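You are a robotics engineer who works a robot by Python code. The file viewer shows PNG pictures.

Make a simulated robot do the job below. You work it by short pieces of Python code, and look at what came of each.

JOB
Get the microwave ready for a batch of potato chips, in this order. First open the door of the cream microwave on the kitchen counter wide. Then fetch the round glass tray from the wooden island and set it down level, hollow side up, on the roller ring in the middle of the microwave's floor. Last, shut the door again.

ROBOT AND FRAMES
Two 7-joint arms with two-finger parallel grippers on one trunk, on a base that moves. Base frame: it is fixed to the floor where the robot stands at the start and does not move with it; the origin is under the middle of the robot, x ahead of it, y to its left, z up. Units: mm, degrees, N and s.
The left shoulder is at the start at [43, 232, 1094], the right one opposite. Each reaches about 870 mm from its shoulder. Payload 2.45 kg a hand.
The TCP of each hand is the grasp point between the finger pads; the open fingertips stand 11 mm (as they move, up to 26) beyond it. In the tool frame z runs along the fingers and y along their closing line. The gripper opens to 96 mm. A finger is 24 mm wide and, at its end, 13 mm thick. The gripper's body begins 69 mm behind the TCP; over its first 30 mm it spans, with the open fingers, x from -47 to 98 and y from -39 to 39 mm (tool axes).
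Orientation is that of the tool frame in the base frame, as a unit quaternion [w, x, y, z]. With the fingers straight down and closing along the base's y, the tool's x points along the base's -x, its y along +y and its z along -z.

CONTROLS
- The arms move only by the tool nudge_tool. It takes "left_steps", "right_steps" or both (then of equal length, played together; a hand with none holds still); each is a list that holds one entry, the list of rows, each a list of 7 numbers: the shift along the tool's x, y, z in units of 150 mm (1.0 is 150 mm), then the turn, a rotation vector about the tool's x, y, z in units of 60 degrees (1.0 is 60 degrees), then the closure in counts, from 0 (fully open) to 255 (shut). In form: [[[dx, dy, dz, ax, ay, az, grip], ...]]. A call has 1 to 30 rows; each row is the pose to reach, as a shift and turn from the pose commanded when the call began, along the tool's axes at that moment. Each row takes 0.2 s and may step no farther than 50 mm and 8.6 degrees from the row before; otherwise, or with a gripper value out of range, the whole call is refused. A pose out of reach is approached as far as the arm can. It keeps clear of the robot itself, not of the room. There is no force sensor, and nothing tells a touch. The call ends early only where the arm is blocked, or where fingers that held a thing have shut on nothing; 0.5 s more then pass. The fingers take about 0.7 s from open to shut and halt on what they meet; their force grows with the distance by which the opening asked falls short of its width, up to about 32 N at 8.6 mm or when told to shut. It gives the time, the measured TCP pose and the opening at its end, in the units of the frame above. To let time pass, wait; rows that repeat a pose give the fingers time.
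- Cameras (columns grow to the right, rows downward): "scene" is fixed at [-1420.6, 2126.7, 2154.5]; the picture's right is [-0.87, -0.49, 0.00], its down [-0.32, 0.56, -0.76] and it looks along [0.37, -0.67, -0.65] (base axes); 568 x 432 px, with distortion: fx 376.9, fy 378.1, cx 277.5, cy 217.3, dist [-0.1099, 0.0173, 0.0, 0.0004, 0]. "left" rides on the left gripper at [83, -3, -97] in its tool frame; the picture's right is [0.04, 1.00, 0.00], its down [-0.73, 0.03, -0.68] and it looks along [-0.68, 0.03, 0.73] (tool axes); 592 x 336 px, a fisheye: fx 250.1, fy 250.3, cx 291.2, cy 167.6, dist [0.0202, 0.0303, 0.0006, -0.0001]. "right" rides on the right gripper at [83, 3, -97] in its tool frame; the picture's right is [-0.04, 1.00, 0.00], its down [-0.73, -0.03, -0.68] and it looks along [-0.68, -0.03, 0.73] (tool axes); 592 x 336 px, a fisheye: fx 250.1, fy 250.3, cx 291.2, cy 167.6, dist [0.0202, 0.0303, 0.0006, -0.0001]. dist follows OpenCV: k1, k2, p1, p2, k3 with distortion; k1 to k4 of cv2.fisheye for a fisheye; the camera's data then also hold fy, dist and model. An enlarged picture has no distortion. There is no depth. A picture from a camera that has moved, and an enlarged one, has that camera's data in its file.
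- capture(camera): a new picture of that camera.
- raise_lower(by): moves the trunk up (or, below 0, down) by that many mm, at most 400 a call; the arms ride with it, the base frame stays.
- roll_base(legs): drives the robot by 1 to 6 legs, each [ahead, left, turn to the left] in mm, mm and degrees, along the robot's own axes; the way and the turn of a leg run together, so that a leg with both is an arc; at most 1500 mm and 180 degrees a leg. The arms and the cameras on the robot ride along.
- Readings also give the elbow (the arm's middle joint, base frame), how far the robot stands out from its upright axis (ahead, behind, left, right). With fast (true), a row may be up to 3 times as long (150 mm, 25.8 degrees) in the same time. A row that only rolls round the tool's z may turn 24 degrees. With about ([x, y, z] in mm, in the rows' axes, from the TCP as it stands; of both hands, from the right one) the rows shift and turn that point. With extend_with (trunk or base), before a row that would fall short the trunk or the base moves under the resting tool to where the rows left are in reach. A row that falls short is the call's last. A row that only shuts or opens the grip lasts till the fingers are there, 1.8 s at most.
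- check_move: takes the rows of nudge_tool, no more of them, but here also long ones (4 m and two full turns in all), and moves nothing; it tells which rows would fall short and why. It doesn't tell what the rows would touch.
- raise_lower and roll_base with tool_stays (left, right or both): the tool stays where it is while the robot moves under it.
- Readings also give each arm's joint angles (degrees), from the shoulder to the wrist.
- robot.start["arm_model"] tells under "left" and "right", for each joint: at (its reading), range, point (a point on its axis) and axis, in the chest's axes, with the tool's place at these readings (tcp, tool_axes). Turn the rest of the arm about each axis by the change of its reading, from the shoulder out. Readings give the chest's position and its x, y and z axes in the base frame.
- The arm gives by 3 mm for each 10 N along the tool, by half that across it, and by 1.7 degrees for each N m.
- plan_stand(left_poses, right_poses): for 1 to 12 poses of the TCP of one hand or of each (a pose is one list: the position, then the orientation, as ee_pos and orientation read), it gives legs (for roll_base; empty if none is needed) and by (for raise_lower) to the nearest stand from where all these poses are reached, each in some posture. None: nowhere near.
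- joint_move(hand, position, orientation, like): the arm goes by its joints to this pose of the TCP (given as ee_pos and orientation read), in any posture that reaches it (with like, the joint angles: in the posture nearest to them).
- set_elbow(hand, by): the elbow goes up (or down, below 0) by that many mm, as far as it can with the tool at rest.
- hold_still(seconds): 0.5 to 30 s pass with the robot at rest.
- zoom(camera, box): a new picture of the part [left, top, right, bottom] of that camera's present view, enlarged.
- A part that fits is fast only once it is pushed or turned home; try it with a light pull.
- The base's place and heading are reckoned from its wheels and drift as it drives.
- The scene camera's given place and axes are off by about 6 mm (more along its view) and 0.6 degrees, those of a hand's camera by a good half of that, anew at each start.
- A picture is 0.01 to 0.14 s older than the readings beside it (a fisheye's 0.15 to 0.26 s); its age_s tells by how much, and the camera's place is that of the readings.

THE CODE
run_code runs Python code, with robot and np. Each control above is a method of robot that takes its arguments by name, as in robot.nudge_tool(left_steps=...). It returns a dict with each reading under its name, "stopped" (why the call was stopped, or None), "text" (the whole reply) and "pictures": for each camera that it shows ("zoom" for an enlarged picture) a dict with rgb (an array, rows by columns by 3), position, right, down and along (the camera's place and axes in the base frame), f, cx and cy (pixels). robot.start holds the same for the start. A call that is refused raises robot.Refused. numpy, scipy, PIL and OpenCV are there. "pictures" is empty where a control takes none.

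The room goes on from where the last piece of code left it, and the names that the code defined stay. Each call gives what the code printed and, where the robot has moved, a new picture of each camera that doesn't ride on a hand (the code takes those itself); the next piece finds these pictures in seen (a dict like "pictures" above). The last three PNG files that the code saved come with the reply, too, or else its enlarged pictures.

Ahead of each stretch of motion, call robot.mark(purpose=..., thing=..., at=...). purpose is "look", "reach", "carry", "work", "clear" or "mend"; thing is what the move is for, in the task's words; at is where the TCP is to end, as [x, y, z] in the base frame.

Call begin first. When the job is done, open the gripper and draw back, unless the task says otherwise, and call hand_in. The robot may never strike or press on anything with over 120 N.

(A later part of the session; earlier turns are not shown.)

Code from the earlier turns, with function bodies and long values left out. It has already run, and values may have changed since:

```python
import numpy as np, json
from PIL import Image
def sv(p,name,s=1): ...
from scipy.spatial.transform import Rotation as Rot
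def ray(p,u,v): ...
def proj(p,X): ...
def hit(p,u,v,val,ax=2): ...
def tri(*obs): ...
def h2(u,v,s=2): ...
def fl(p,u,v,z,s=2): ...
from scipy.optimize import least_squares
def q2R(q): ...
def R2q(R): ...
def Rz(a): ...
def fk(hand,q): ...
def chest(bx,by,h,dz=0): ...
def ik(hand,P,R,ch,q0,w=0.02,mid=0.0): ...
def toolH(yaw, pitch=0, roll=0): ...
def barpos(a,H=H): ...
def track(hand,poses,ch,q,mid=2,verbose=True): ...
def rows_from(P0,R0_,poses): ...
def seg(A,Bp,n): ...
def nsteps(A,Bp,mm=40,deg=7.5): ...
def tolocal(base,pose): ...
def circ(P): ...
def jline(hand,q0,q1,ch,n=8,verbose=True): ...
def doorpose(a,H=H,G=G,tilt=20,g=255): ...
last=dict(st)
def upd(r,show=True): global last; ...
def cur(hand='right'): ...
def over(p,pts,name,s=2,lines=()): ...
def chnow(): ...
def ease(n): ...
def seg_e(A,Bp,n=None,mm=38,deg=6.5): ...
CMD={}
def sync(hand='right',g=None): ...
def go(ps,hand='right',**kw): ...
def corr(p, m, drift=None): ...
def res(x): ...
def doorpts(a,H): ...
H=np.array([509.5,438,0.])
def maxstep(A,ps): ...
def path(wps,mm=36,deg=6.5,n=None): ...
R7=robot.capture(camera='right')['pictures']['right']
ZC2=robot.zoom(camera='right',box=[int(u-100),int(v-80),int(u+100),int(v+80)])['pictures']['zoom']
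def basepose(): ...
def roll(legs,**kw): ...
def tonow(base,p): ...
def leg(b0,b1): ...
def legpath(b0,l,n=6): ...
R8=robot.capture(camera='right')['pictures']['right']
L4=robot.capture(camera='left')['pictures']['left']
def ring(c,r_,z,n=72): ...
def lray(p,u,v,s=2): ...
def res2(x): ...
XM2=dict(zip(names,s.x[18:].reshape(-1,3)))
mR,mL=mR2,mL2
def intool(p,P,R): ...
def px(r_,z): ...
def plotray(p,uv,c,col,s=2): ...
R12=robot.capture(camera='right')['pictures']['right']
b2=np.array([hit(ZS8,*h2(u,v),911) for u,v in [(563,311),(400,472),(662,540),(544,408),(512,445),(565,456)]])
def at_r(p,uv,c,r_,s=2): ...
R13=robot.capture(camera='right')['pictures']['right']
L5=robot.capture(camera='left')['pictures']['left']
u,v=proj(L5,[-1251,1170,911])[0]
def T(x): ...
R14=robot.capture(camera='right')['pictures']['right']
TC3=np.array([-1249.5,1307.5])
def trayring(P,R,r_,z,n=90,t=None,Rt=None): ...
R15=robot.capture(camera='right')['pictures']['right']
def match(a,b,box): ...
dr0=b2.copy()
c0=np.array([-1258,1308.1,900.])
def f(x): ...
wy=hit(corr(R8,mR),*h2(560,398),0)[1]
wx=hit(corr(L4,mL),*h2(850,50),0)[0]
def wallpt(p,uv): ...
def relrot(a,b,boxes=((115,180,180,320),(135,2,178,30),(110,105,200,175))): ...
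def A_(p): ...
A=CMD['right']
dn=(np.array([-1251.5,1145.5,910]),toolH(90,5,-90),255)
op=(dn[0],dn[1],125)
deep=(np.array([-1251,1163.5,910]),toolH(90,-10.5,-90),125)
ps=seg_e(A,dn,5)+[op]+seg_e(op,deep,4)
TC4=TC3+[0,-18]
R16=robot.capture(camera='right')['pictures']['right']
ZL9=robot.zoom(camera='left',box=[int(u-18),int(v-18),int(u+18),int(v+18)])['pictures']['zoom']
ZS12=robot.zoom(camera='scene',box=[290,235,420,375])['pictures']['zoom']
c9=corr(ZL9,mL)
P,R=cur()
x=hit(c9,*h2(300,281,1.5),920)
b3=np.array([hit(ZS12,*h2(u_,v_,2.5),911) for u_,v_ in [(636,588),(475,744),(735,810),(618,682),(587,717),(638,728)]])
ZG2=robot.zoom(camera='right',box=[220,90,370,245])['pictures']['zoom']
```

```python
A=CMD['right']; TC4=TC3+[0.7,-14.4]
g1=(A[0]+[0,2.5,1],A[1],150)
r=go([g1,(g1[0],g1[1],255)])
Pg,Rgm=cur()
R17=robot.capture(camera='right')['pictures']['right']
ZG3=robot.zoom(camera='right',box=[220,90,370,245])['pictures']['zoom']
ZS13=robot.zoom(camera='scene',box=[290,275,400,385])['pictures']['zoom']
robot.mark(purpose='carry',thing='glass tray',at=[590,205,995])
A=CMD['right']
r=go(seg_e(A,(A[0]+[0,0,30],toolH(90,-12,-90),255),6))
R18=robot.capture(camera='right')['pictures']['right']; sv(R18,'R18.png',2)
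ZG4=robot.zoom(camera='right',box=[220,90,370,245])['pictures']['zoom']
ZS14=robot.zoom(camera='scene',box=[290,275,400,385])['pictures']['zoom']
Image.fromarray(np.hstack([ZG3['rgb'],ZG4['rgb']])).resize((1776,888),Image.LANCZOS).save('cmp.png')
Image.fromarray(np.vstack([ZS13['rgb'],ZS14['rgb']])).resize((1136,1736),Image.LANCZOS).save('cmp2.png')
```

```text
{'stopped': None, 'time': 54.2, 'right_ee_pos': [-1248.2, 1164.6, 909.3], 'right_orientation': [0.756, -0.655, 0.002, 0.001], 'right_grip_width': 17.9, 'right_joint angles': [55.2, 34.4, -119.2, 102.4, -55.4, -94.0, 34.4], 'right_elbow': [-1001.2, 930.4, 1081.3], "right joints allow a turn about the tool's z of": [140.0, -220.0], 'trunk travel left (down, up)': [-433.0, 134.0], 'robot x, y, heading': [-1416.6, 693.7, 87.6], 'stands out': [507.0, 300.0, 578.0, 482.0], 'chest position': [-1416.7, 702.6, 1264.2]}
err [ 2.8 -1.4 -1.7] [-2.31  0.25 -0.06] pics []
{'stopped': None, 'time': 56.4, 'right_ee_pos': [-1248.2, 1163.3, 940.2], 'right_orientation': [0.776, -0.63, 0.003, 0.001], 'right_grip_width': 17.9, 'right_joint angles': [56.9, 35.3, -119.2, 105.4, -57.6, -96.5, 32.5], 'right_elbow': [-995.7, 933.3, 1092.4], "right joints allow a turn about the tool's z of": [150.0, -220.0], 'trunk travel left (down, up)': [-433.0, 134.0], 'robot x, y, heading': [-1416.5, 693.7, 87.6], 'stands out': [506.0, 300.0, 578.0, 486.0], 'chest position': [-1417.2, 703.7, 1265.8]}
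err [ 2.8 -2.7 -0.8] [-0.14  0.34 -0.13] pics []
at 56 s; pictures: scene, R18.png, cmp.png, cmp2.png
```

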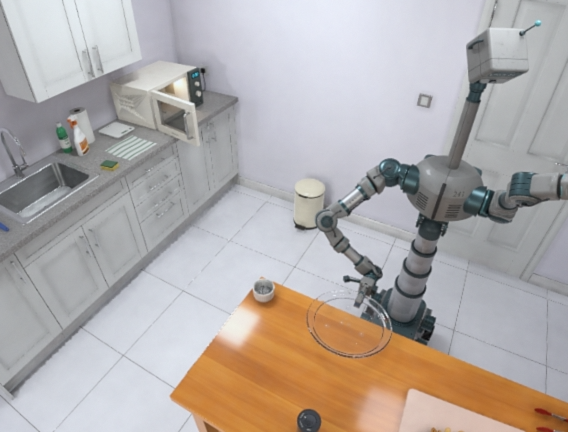

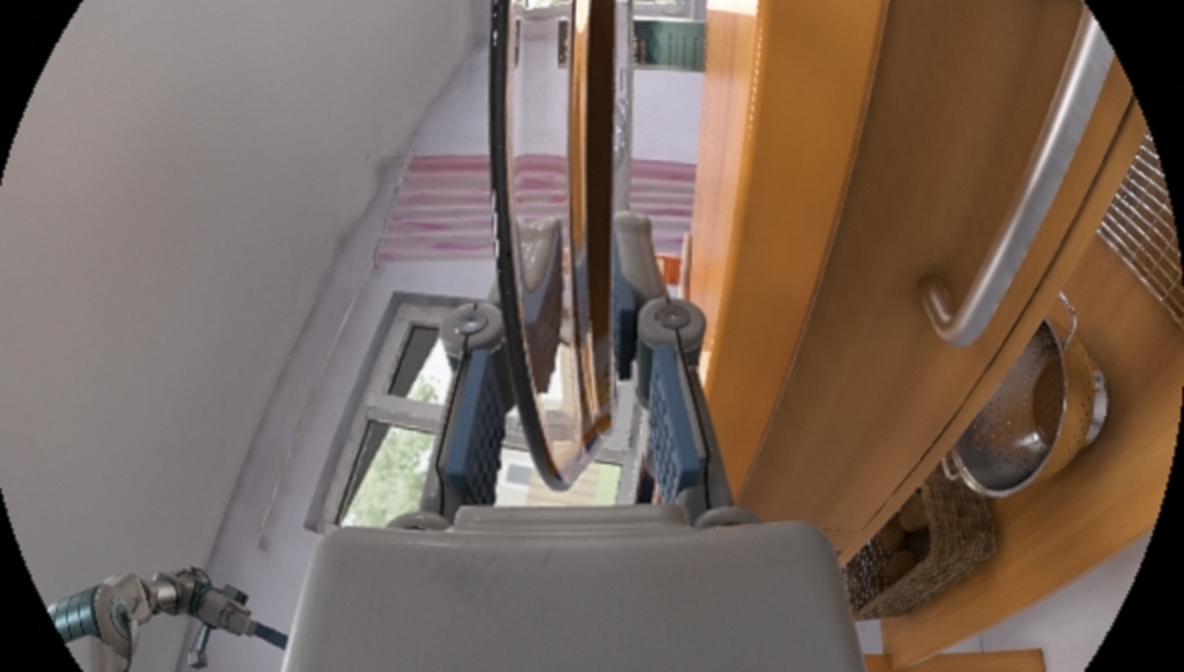

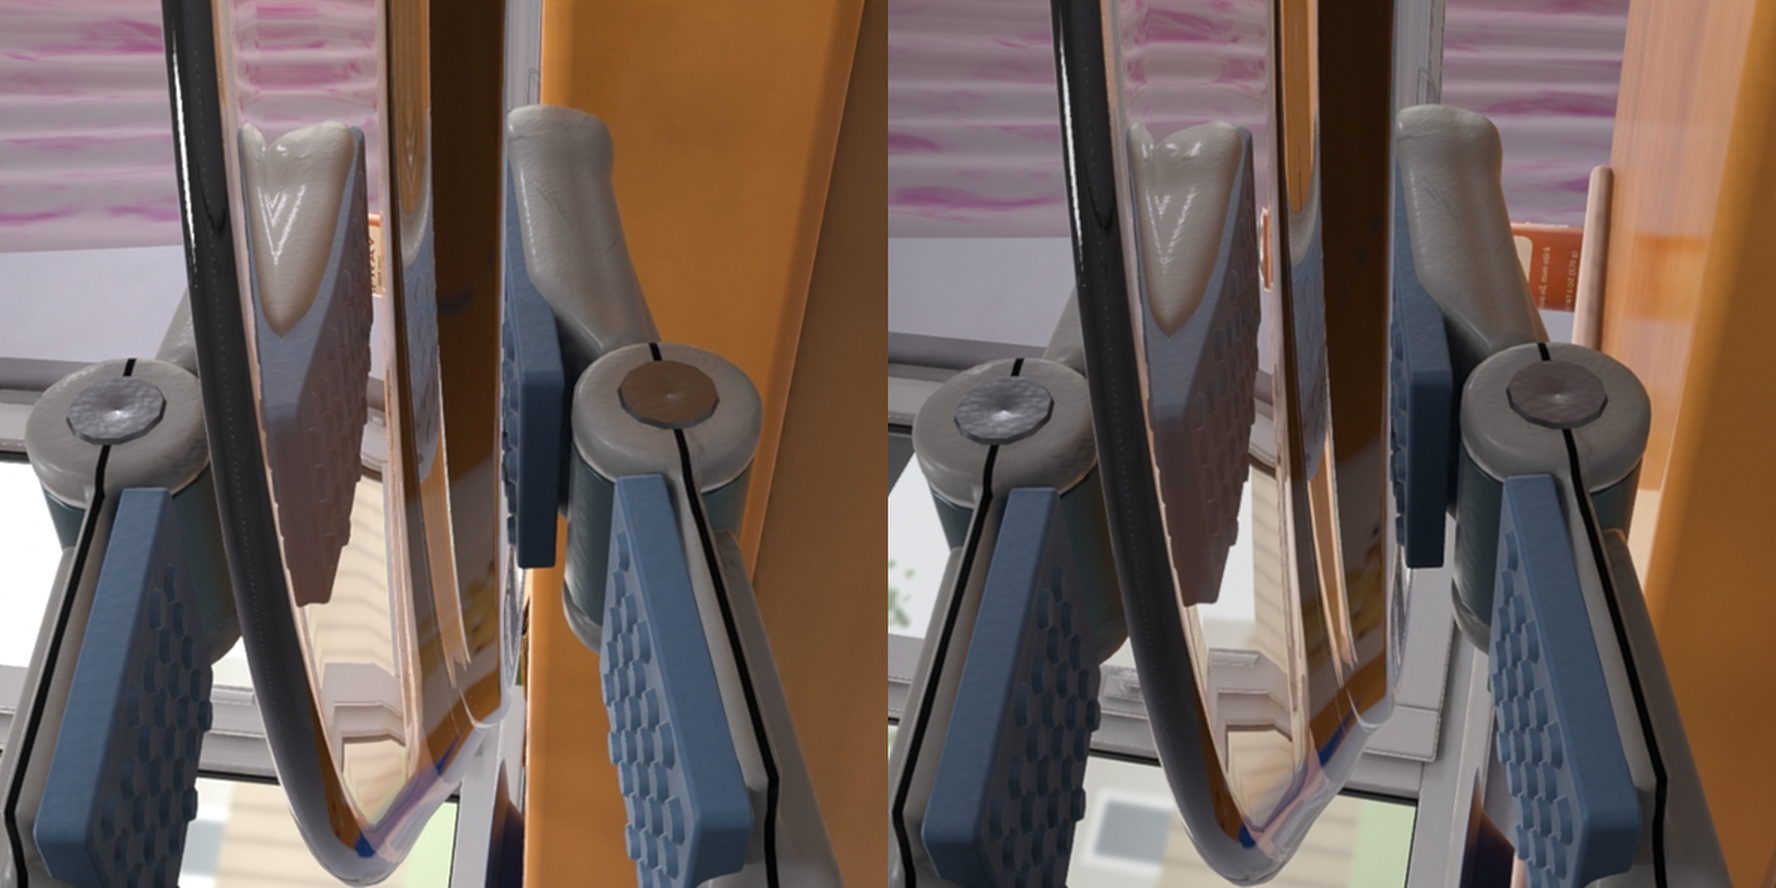

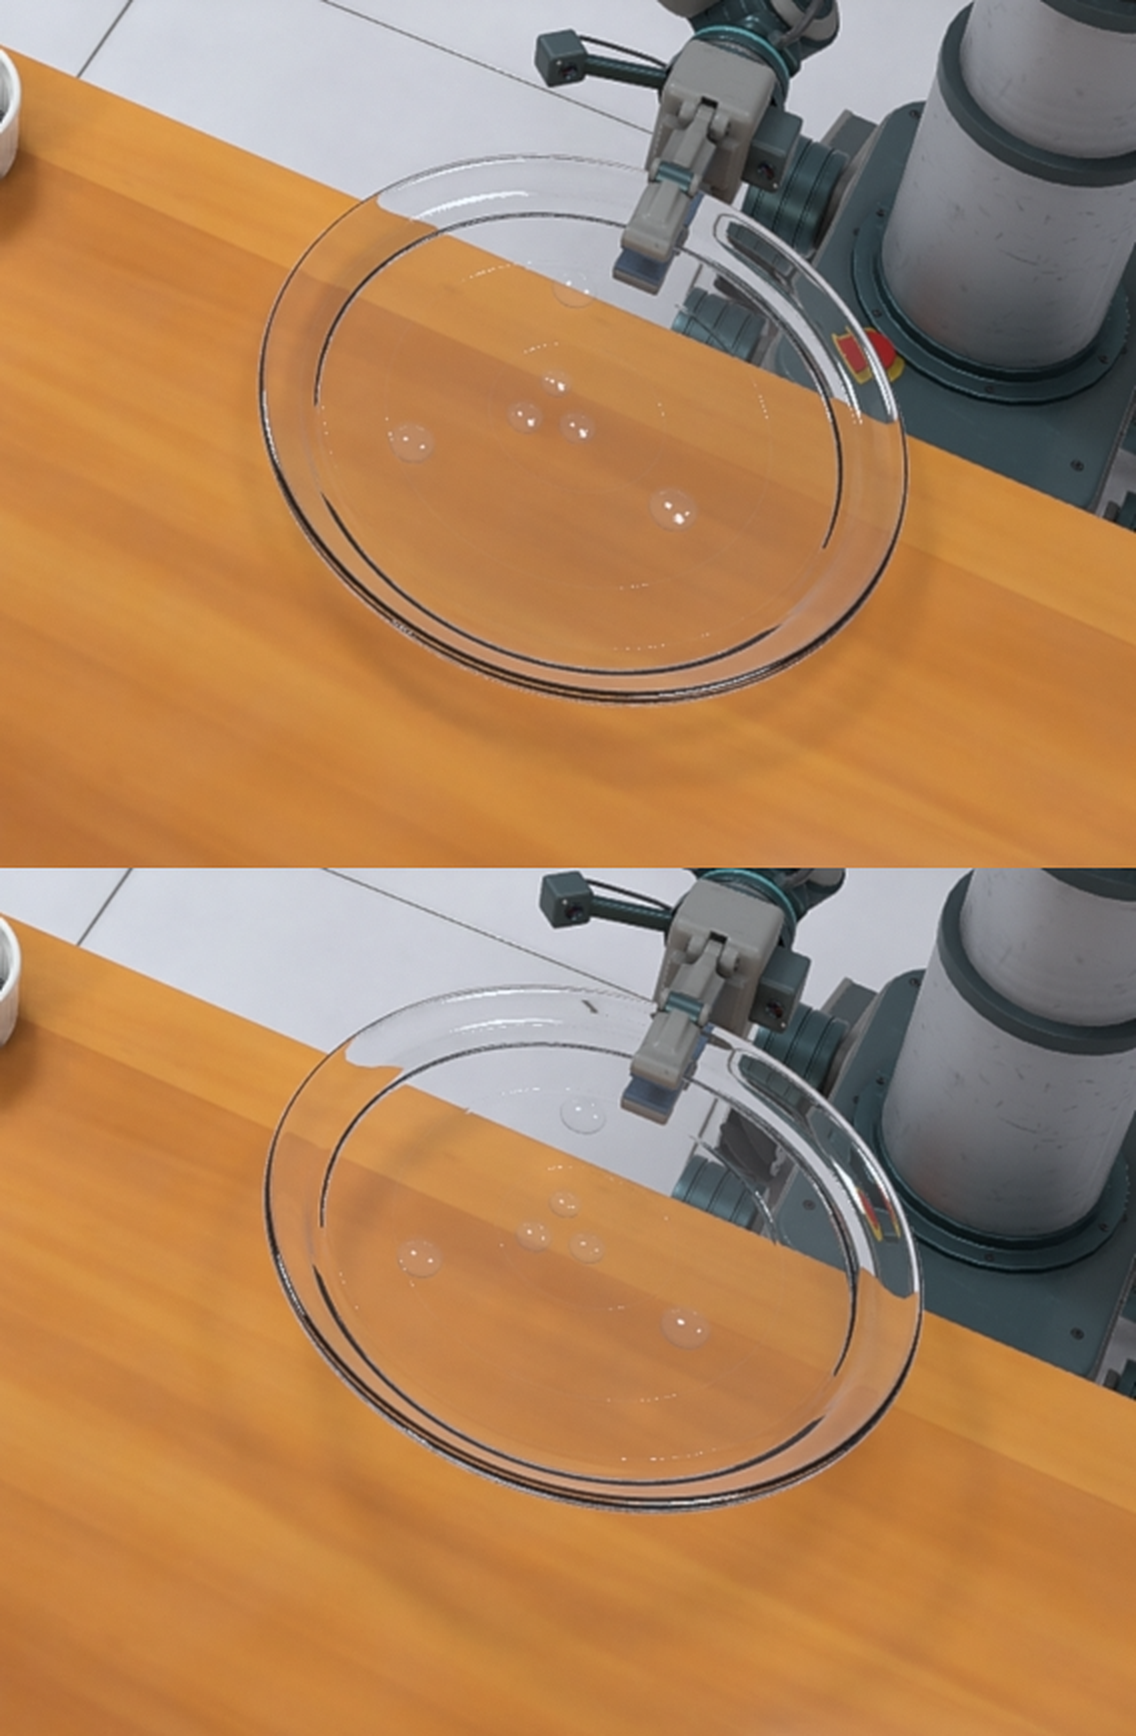

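```python
P18,R18r=cur()
u2,v2=proj(L5,[-1250,1290,955])[0]
ZL10=robot.zoom(camera='left',box=[int(u2-40),int(v2-42),int(u2+40),int(v2+42)])['pictures']['zoom']; sv(ZL10,'ZL10.png',2)
uv1=np.array([h2(u_,v_-868) for u_,v_ in [(583,1114),(418,1260),(686,1327),(564,1203),(533,1236),(587,1247)]])
def f(x):
    Rx=Rot.from_rotvec(np.radians(x[:3])).as_matrix(); piv=c0+[0,-128,10]
    X=(Rx@(dr0-piv).T).T+piv+[x[3],x[4],30]
    return np.r_[(proj(ZS14,X)-uv1).ravel(),(x[3]-1.5)/2,(x[4]+14.4)/2,x[1]/.5]
s=least_squares(f,np.zeros(5)); print(s.x,s.fun.std())
print('16-18',relrot(R16,R18,boxes=((150,145,185,280),(180,70,235,135))))
ZG5=robot.zoom(camera='right',box=[235,2,345,112])['pictures']['zoom']; sv(ZG5,'ZG5.png',2)
```

```text
[  5.523   0.256   0.062   0.837 -15.832] 0.555485106051754
16-18 [ 1.66 -0.37 -0.13]
at 56 s; pictures: ZL10.png, ZG5.png
```

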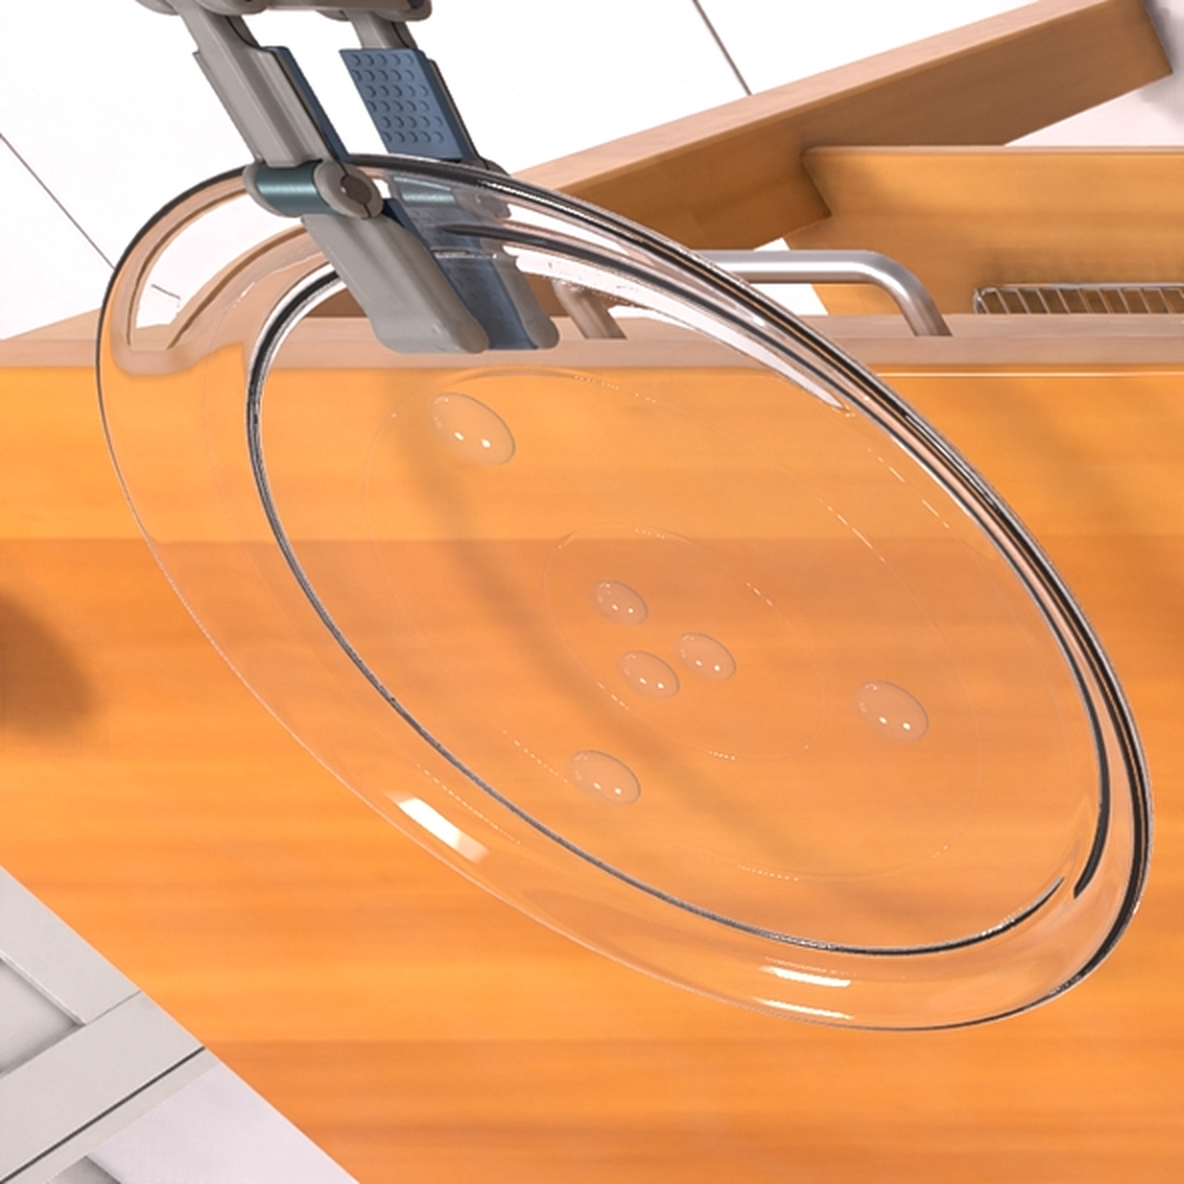

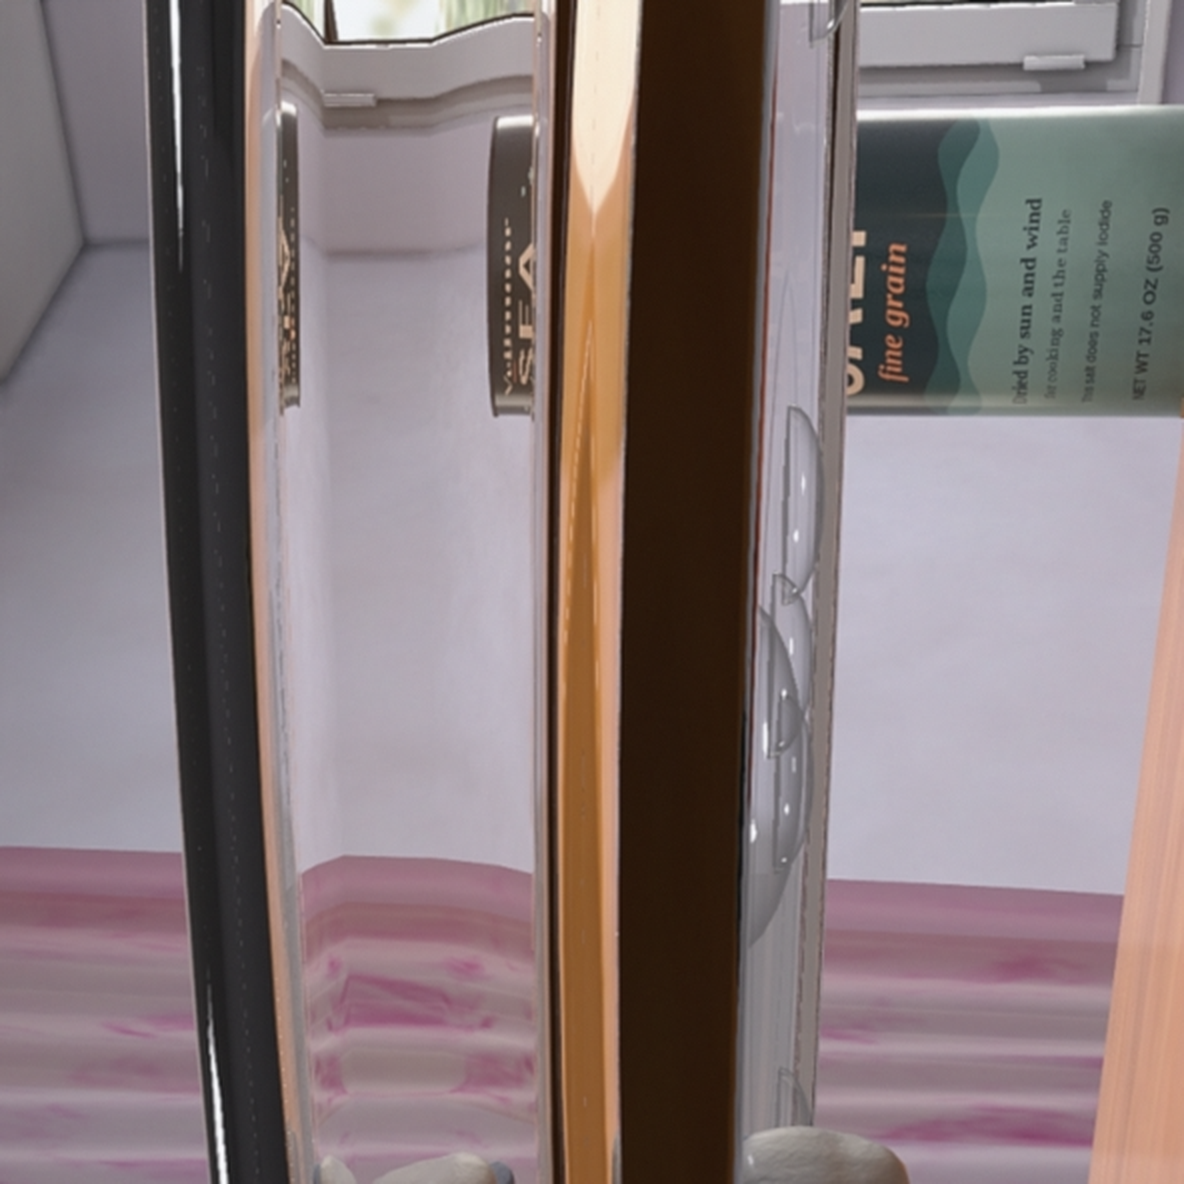

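```python
g5=intool(corr(ZG5,mR),P18,R18r); g4=intool(corr(ZG4,mR),P18,R18r)
# tray frame in tool frame: X (to the far side)=tool z, Z (up)=-tool y
def trayframe(x):
    B_=np.array([[0,0,1.],[-1,0,0],[0,-1,0]]).T
    Rt=B_@Rot.from_euler('yx',[x[0],x[1]],degrees=True).as_matrix()
    t=np.array([x[2],x[3],x[4]])+Rt@[128,0,0]
    return t,Rt
def dist_ring(p,uv,s,t,Rt,r_,h):
    X=t+(Rt@ring([0,0],r_,h,1440).T).T-p['position']; X/=np.linalg.norm(X,axis=1)[:,None]
    return np.linalg.norm(X-ray(p,*h2(*uv,s)),axis=1).min()
def sd(p,uv,s,t,Rt,r_,h,far=False):
    o=Rt.T@(p['position']-t); d=Rt.T@ray(p,*h2(*uv,s))
    a=d[:2]@d[:2]; b=o[:2]@d[:2]; c=o[:2]@o[:2]-r_**2; D=np.sqrt(max(b*b-a*c,0)); k=(-b+(D if far else -D))/a
    return (o[2]+k*d[2]-h)/k
def tang(p,uv,s,t,Rt):
    o=Rt.T@(p['position']-t); d=Rt.T@ray(p,*h2(*uv,s)); k=-(o[:2]@d[:2])/(d[:2]@d[:2]); X=o+k*d; return np.linalg.norm(X[:2]),X[2]
def f(x):
    t,Rt=trayframe(x); out=[]
    for uv in [(767,20),(755,500),(738,1050)]: out.append(sd(g5,uv,2,t,Rt,132,0)/.002)
    for uv in [(860,20),(843,500),(817,1050)]: out.append(sd(g5,uv,2,t,Rt,132,0,True)/.002)
    r1,h1=tang(g4,(1255-888,885),1.5,t,Rt); r2,h2_=tang(g4,(1375-888,727),1.5,t,Rt)
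    out+=[(r1-160.4)/1.5,(h1-20.5)/1.5,(h2_-1.5)/1.5,(x[2]-0)/2]
    return np.array(out)
s=least_squares(f,[6,0,0,10,-3]); print(s.x,s.fun); tray_t,tray_R=trayframe(s.x); print(tray_t,tang(g4,(1375-888,727),1.5,tray_t,tray_R))
print('rim top h',[sd(g5,uv,2,tray_t,tray_R,158,0)*105 for uv in [(143,20),(163,500),(190,1050)]])
over(corr(ZL10,mL),[P18],'ZL10.png',2,[trayring(P18,R18r,160.4,21)])
```

```text
[ 6.196  0.15  -0.582  9.909 -3.294] [ 0.258 -0.392  0.395 -0.54  -0.22   0.737  0.053 -2.581  1.035 -0.291]
[ -0.618  23.723 123.959] (np.float64(138.41429295113738), np.float64(3.051984408215244))
rim top h [np.float64(22.324037040643187), np.float64(23.335511028839022), np.float64(23.800915690117296)]
at 56 s; pictures: ZL10.png
```

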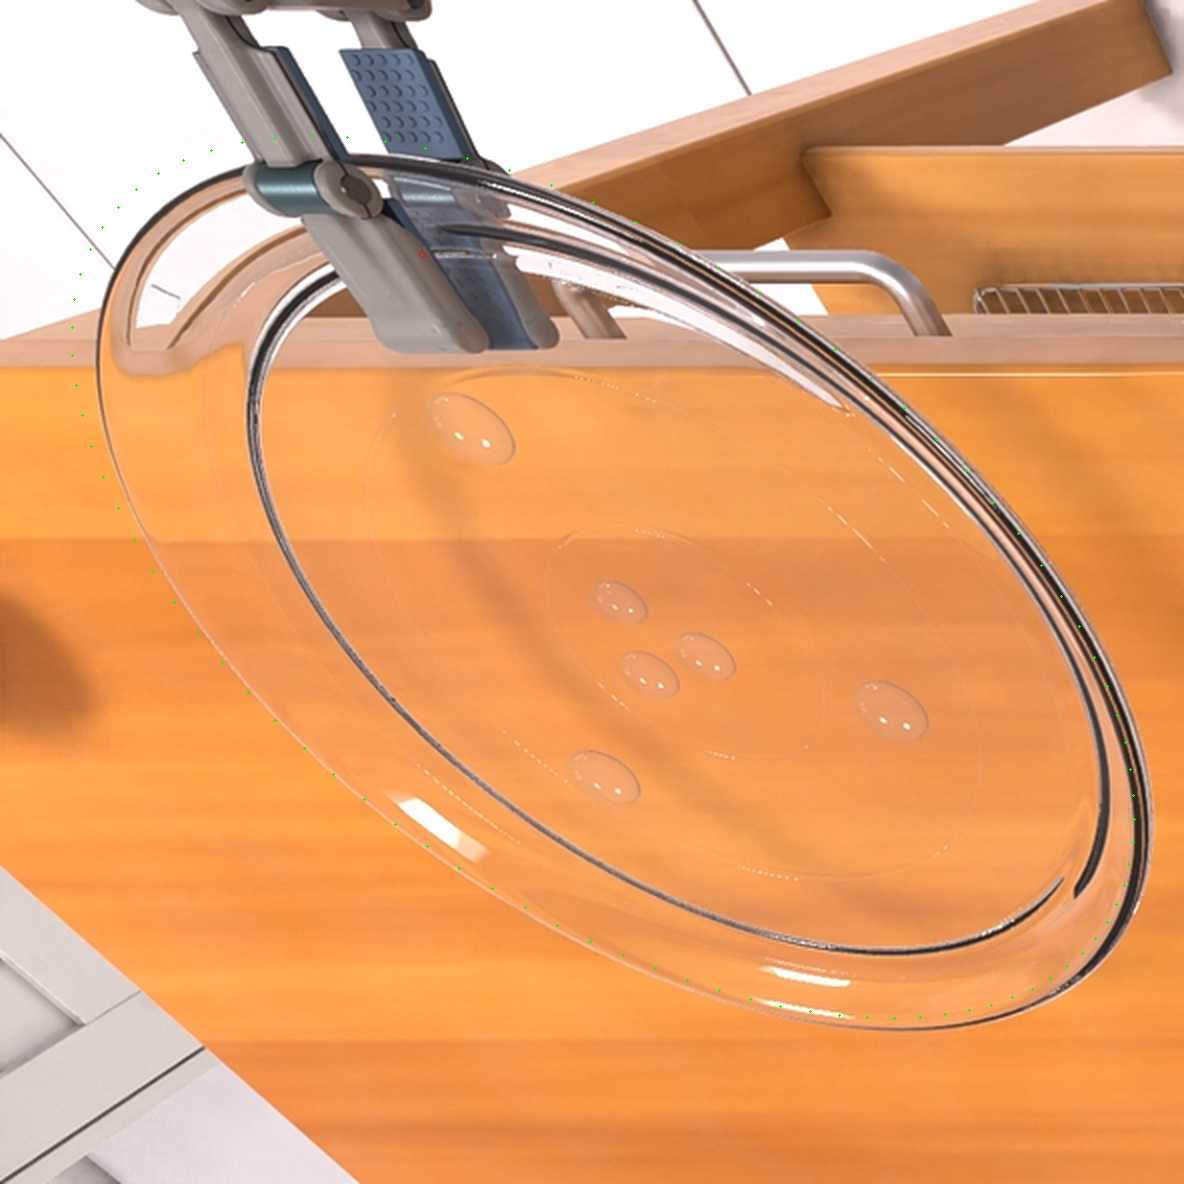

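```python
xs=s.x.copy(); xs[4]=1.2; tray_t,tray_R=trayframe(xs); print(tray_t)
bn=basepose(); qn=np.array(last['right_joint angles'])
base=(-180,345,0,170)
carry=tonow(base,([225,205,1035],toolH(11,-6.2,-90),255)); print(carry[0])
ins=[([225,205,1035],toolH(11,-6.2,-90),255),([400,205,1030],toolH(11,-3,-90),255),([598,205,1025],toolH(11,0,-90),255),([598,205,990],toolH(11,0,-90),255),([598,205,990],toolH(11,15,-90),255),([500,186,1000],toolH(11,15,-90),255)]
ps=seg(CMD['right'],carry,3)+[tonow(base,p) for p in ins]
print(robot.check_move(right_steps=rows_from(*CMD['right'][:2],ps))['text'])
o=track('right',[(p[0],p[1]) for p in ins],chest(*base),qn,mid=1)
l=leg(bn,(-500,345,0)); print(l)
for b in legpath(bn,l,8):
    c=np.r_[b[:2],0]+Rz(b[2])@[405+126,-140+24,0]; e=np.r_[b[:2],0]+Rz(b[2])@[200,-520,0]; lh=np.r_[b[:2],0]+Rz(b[2])@[357,509,0]
    print(b.round(),'tray',c[:2].round(),'elbow',e[:2].round(),'left',lh[:2].round(),'corners',[(b[:2]+(Rz(b[2])@[a_,b_,0])[:2]).round().tolist() for a_,b_ in((300,-240),(-300,-240))])
```

```text
[ -0.618  23.723 128.452]
[-1259.663  1092.482  1035.   ]
every row is in reach
   [ 225  205 1035] [  57.   49. -114.  134.  -58.  -88.   16.] 0.0 elb [  41. -132. 1123.] wr [  23.  166. 1013.]
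   [ 400  205 1030] [  65.   43. -103.  108.  -42.  -65.   25.] 0.0 elb [  85. -103. 1147.] wr [ 198.  166. 1019.]
   [ 598  205 1025] [ 70.  23. -97.  59. -44. -35.  41.] 0.0 elb [ 149.    6. 1149.] wr [ 395.  166. 1025.]
   [598 205 990] [ 66.  20. -96.  52. -52. -34.  48.] 0.0 elb [ 146.   23. 1127.] wr [395. 166. 990.]
   [598 205 990] [  76.   22. -107.   59.  -16.  -28.   26.] 0.0 elb [ 161.   11. 1179.] wr [ 402.  167. 1043.]
   [ 500  186 1000] [  76.   38. -106.   90.  -15.  -44.   19.] 0.0 elb [ 122.  -75. 1188.] wr [ 304.  148. 1053.]
[np.float64(464.036980242172), np.float64(-978.5938891543052), np.float64(-87.6)]
[-1288.   734.    77.] tray [-1052.  1224.] elbow [-735.  809.] left [-1700.  1199.] corners [[-985.0, 971.0], [-1123.0, 387.0]]
[-1153.   750.    66.] tray [-829. 1186.] elbow [-597.  718.] left [-1470.  1285.] corners [[-811.0, 924.0], [-1058.0, 378.0]]
[-1019.   739.    55.] tray [-617. 1106.] elbow [-478.  603.] left [-1228.  1325.] corners [[-649.0, 846.0], [-996.0, 356.0]]
[-888.  704.   44.] tray [-425.  987.] elbow [-384.  467.] left [-983. 1318.] corners [[-506.0, 738.0], [-939.0, 323.0]]
[-767.  644.   33.] tray [-258.  834.] elbow [-317.  315.] left [-743. 1265.] corners [[-385.0, 605.0], [-889.0, 279.0]]
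[-659.  562.   22.] tray [-123.  652.] elbow [-280.  154.] left [-518. 1167.] corners [[-292.0, 451.0], [-848.0, 227.0]]
[-569.  461.   11.] tray [-26. 448.] elbow [-274.  -11.] left [-315. 1029.] corners [[-229.0, 282.0], [-818.0, 168.0]]
[-500.  345.    0.] tray [ 31. 229.] elbow [-300. -175.] left [-143.  854.] corners [[-200.0, 105.0], [-800.0, 105.0]]
at 56 s; pictures: scene
```

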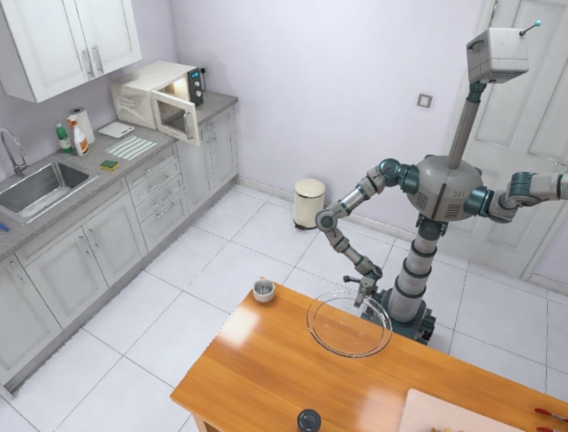

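```python
r=go(seg_e(CMD['right'],carry,6))
bn=basepose(); l=leg(bn,(-830,380,0)); print(l)
for b in legpath(bn,l,6):
    c=np.r_[b[:2],0]+Rz(b[2])@[405+126,-140+24,0]
    print(b.round(),'tray',c[:2].round(),'corners',[(b[:2]+(Rz(b[2])@[a_,b_,0])[:2]).round().tolist() for a_,b_ in((300,-240),(-300,-240),(300,240))])
if abs(last['right_grip_width']-17.9)<1:
    r=roll([l])
R19=robot.capture(camera='right')['pictures']['right']
CAV=np.array([[539,46,955],[539,415,955],[539,46,1183],[539,415,1183],[720,231,964]])
over(corr(R19,mR),CAV,'R19.png',2,[trayring(*cur(),133,0),trayring(*cur(),160.4,21)])
L6=robot.capture(camera='left')['pictures']['left']; over(corr(L6,mL),CAV,'L6.png',2)
```

```text
{'stopped': None, 'time': 58.1, 'right_ee_pos': [-1257.7, 1090.6, 1034.1], 'right_orientation': [0.744, -0.665, -0.047, 0.054], 'right_grip_width': 17.9, 'right_joint angles': [61.7, 48.4, -119.7, 134.4, -58.8, -91.5, 17.9], 'right_elbow': [-934.8, 905.5, 1134.4], "right joints allow a turn about the tool's z of": [160.0, -200.0], 'trunk travel left (down, up)': [-433.0, 134.0], 'robot x, y, heading': [-1416.6, 693.7, 87.6], 'stands out': [433.0, 300.0, 578.0, 548.0], 'chest position': [-1417.6, 702.2, 1265.7]}
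err [ 2.  -1.9 -0.9] [ 0.21  0.14 -0.39] pics []
[np.float64(227.80798521966403), np.float64(-698.4996526282465), np.float64(-87.6)]
[-1296.   711.    73.] tray [-1030.  1185.] corners [[-979.0, 928.0], [-1154.0, 354.0], [-1438.0, 1069.0]]
[-1174.   698.    58.] tray [-797. 1090.] corners [[-813.0, 828.0], [-1127.0, 317.0], [-1222.0, 1079.0]]
[-1060.   655.    44.] tray [-597.  939.] corners [[-678.0, 689.0], [-1111.0, 274.0], [-1010.0, 1036.0]]
[-961.  584.   29.] tray [-441.  742.] corners [[-582.0, 521.0], [-1106.0, 228.0], [-816.0, 940.0]]
[-882.  490.   15.] tray [-339.  512.] corners [[-532.0, 334.0], [-1112.0, 182.0], [-652.0, 798.0]]
[-830.  380.    0.] tray [-299.  264.] corners [[-530.0, 140.0], [-1130.0, 140.0], [-530.0, 620.0]]
{'stopped': None, 'time': 62.8, 'right_ee_pos': [-430.8, 241.2, 1033.6], 'right_orientation': [0.579, -0.514, 0.425, -0.469], 'right_grip_width': 17.9, 'right_joint angles': [61.4, 48.5, -119.4, 134.6, -58.8, -91.2, 18.2], 'right_elbow': [-600.9, -90.8, 1131.5], 'trunk travel left (down, up)': [-434.0, 133.0], 'robot x, y, heading': [-835.4, 381.2, 0.1], 'stands out': [432.0, 313.0, 577.0, 548.0], 'chest position': [-827.4, 379.7, 1265.4], 'cut short': 'leg 1'}
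err [-0.6 -0.6 -1.4] [ 0.59 -0.02  0.37]
at 63 s; pictures: scene, R19.png, L6.png
```

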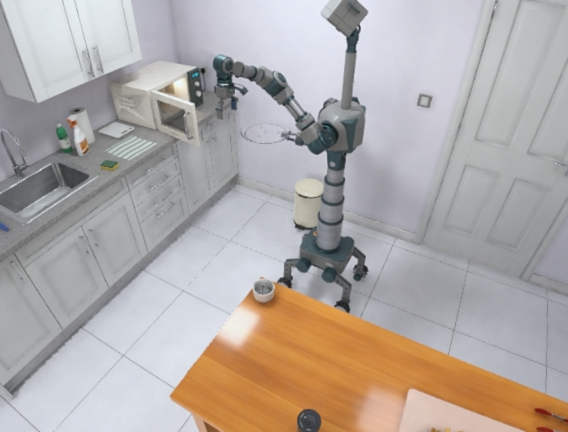

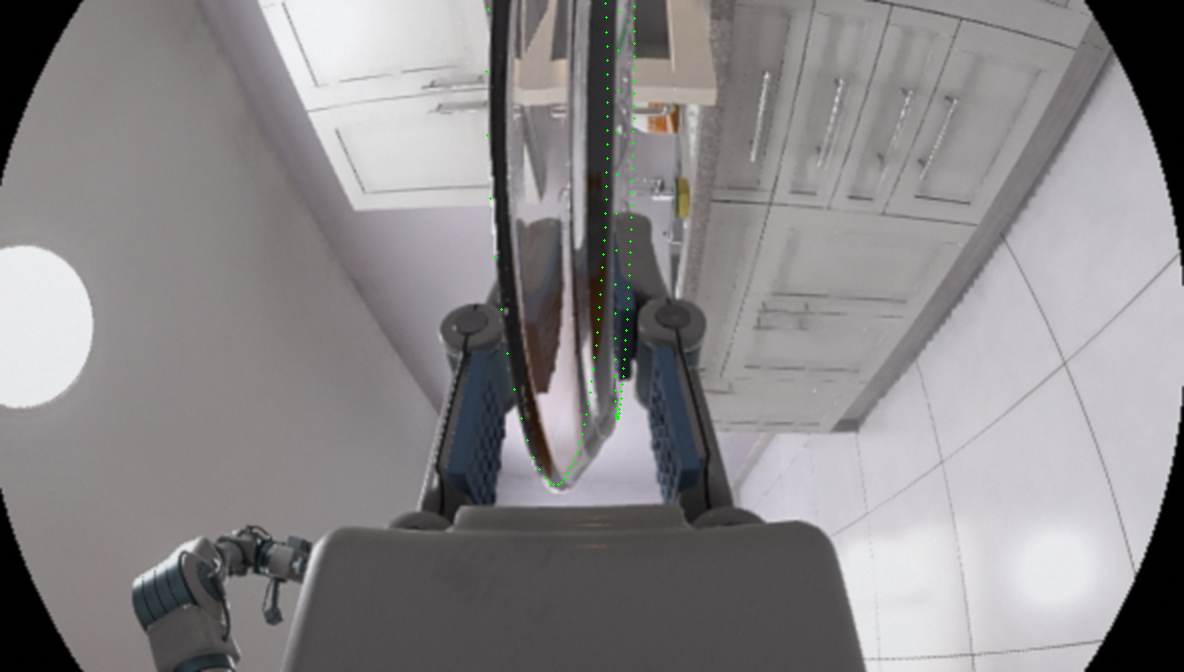

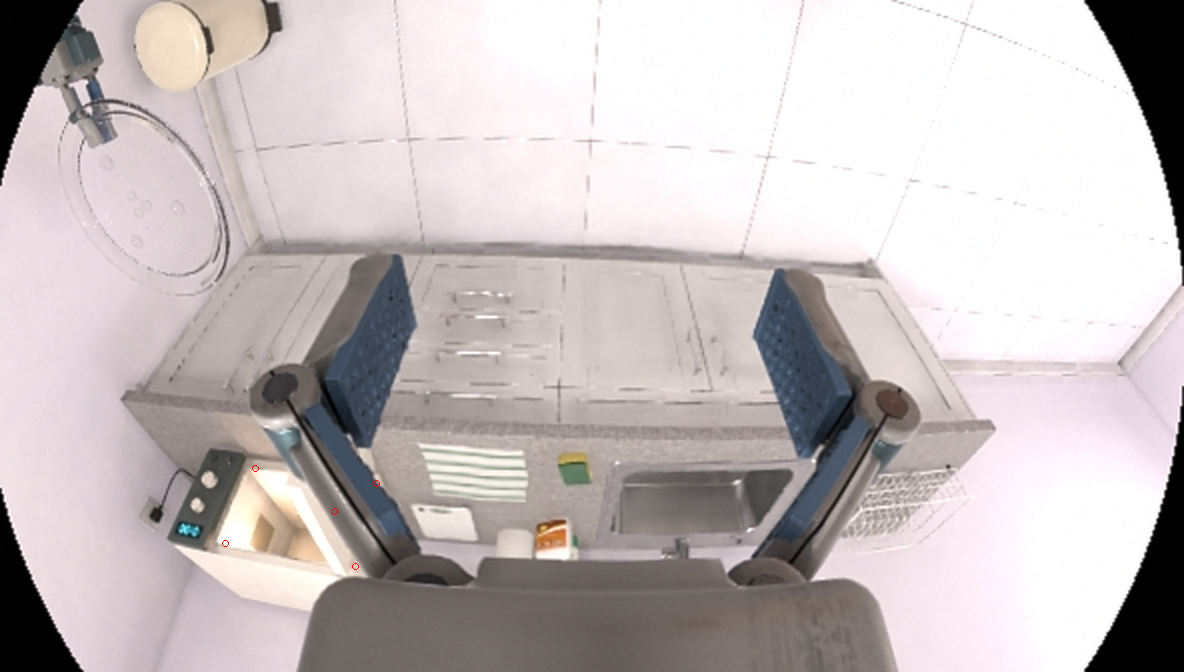

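```python
ZL11=robot.zoom(camera='left',box=[80,218,150,288])['pictures']['zoom']; over(corr(ZL11,mL),list(CAV)+[XM2['red']],'ZL11.png',2)
ZR11=robot.zoom(camera='right',box=[305,2,375,72])['pictures']['zoom']
H2=H+[4.7,2.7,0]
DP={n:H2+Rz(-97.7)@(XM2[n]-H2) for n in ['dBR','wBR','wTR','dTR','dBL','wBL','dTL','wTL','dTLb','dTRb','topfoot']}
DP['dBRb']=DP['dTRb']-[0,0,289]; DP['dBLb']=DP['dTLb']-[0,0,289]
over(corr(ZR11,mR),list(DP.values()),'ZR11.png',1.5)
print({n:v_.round() for n,v_ in DP.items()})
c2=corr(ZC2,mR)
for n,uv in dict(FR=(161,360),FL=(992,322),TR=(76,866),TL=(1079,835),bodyBR=(133,306)).items(): print(n,hit(c2,*h2(*uv),539.5,0).round(1))
print('door pts',hit(c2,*h2(1109,899),1215).round(1),hit(c2,*h2(991,214),926).round(1),'red',hit(corr(R7,mR),*h2(327,300),495,0))
```

```text
{'dBR': array([112., 496., 926.]), 'wBR': array([181., 486., 980.]), 'wTR': array([ 180.,  486., 1167.]), 'dTR': array([ 111.,  496., 1215.]), 'dBL': array([516., 443., 926.]), 'wBL': array([465., 449., 981.]), 'dTL': array([ 516.,  443., 1215.]), 'wTL': array([ 465.,  449., 1167.]), 'dTLb': array([ 511.,  416., 1215.]), 'dTRb': array([ 107.,  471., 1215.]), 'topfoot': array([ 143.,  492., 1157.]), 'dBRb': array([107., 471., 926.]), 'dBLb': array([511., 416., 926.])}
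FR [539.5  47.2 957.9]
FL [539.5 415.  955. ]
TR [ 539.5   46.7 1184.8]
TL [ 539.5  415.3 1185.1]
bodyBR [539.5  30.2 927.3]
door pts [ 510.4  413.1 1215. ] [502.8 411.4 926. ] red [ 495.     -32.347 1038.51 ]
at 63 s; pictures: ZL11.png, ZR11.png
```

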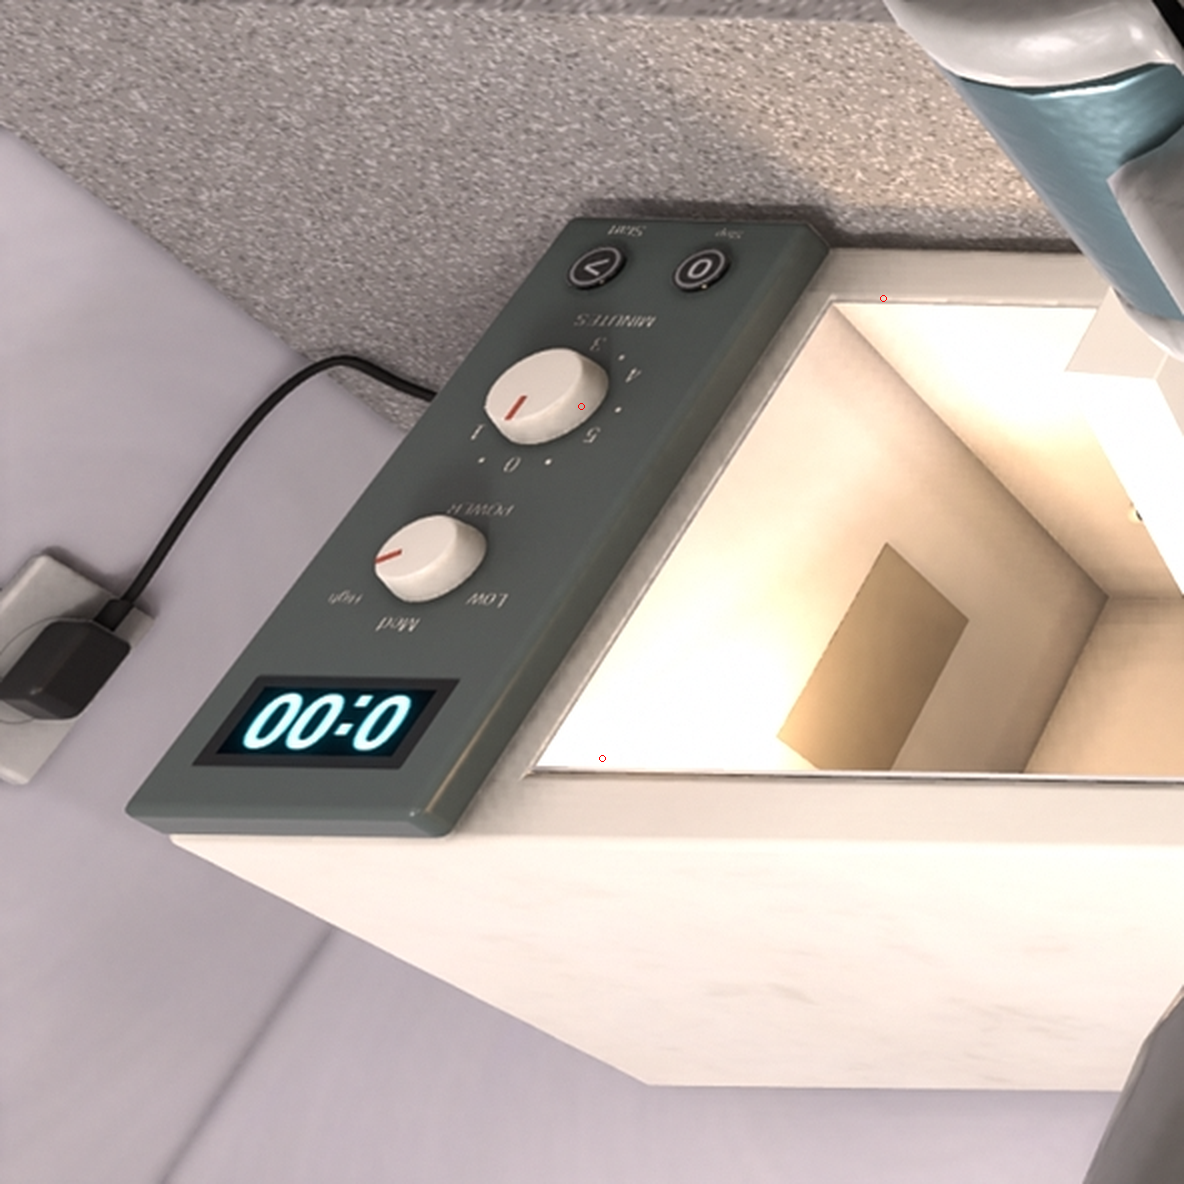

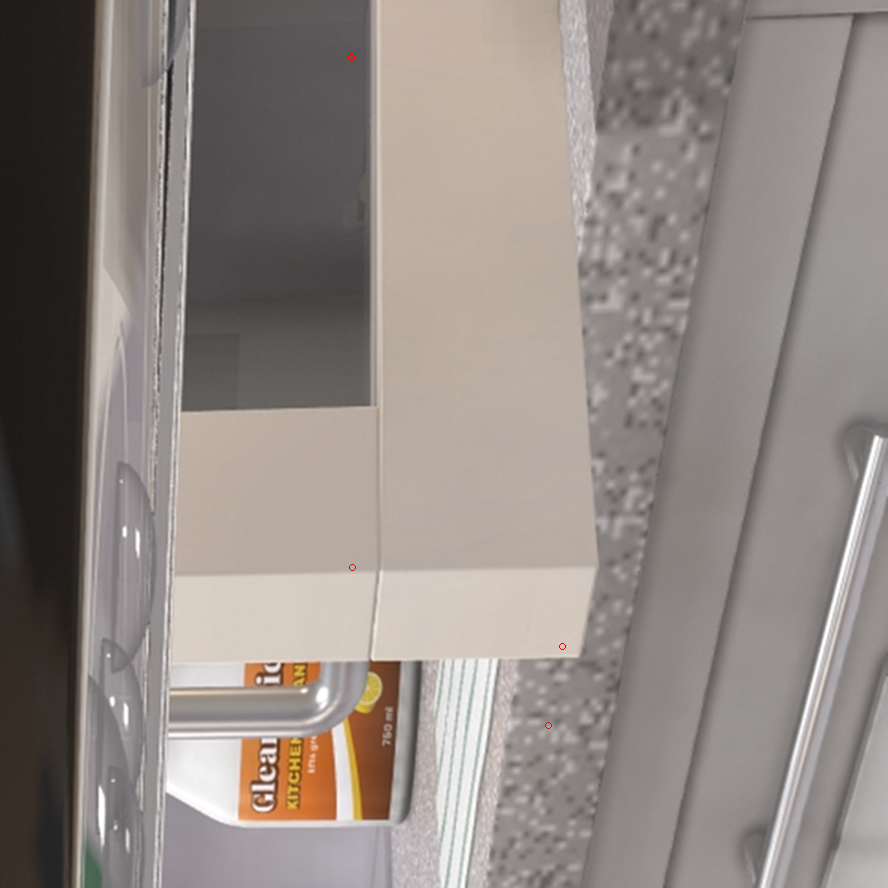

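```python
print(hit(corr(ZL11,mL),*h2(835,302),539.5,0),hit(corr(ZL11,mL),*h2(535,766),539.5,0),hit(corr(ZR11,mR),*h2(597,566,1.5),107,0))
l=leg(basepose(),(-170,318,0)); print(l)
r=roll([l])
OFF=np.array([0,-27,0.])
R20=robot.capture(camera='right')['pictures']['right']; over(corr(R20,mR),np.r_[CAV,list(DP.values())]+OFF,'R20.png',2,[trayring(*cur(),133,0),trayring(*cur(),160.4,21)])
L7=robot.capture(camera='left')['pictures']['left']; over(corr(L7,mL),np.r_[CAV,list(DP.values())]+OFF,'L7.png',2)
ZS15=robot.zoom(camera='scene',box=[125,70,225,160])['pictures']['zoom']; sv(ZS15,'ZS15.png',2)
P20,R20r=cur()
```

```text
[539.5    21.774 957.118] [ 539.5     18.116 1186.443] [107.    449.779 920.687]
[np.float64(665.3446786852694), np.float64(-63.78065499895127), np.float64(-0.1)]
{'stopped': None, 'time': 66.9, 'right_ee_pos': [249.2, 170.5, 1032.6], 'right_orientation': [0.572, -0.508, 0.433, -0.477], 'right_grip_width': 17.9, 'right_joint angles': [61.2, 48.4, -119.3, 134.4, -58.9, -91.4, 18.2], 'right_elbow': [73.1, -160.2, 1132.1], 'trunk travel left (down, up)': [-434.0, 133.0], 'robot x, y, heading': [-151.7, 317.9, -1.2], 'stands out': [433.0, 313.0, 577.0, 548.0], 'chest position': [-142.2, 317.4, 1265.3]}
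err [-1.1  1.2 -2.4] [ 0.62  0.04 -0.  ]
at 67 s; pictures: scene, R20.png, L7.png, ZS15.png
```

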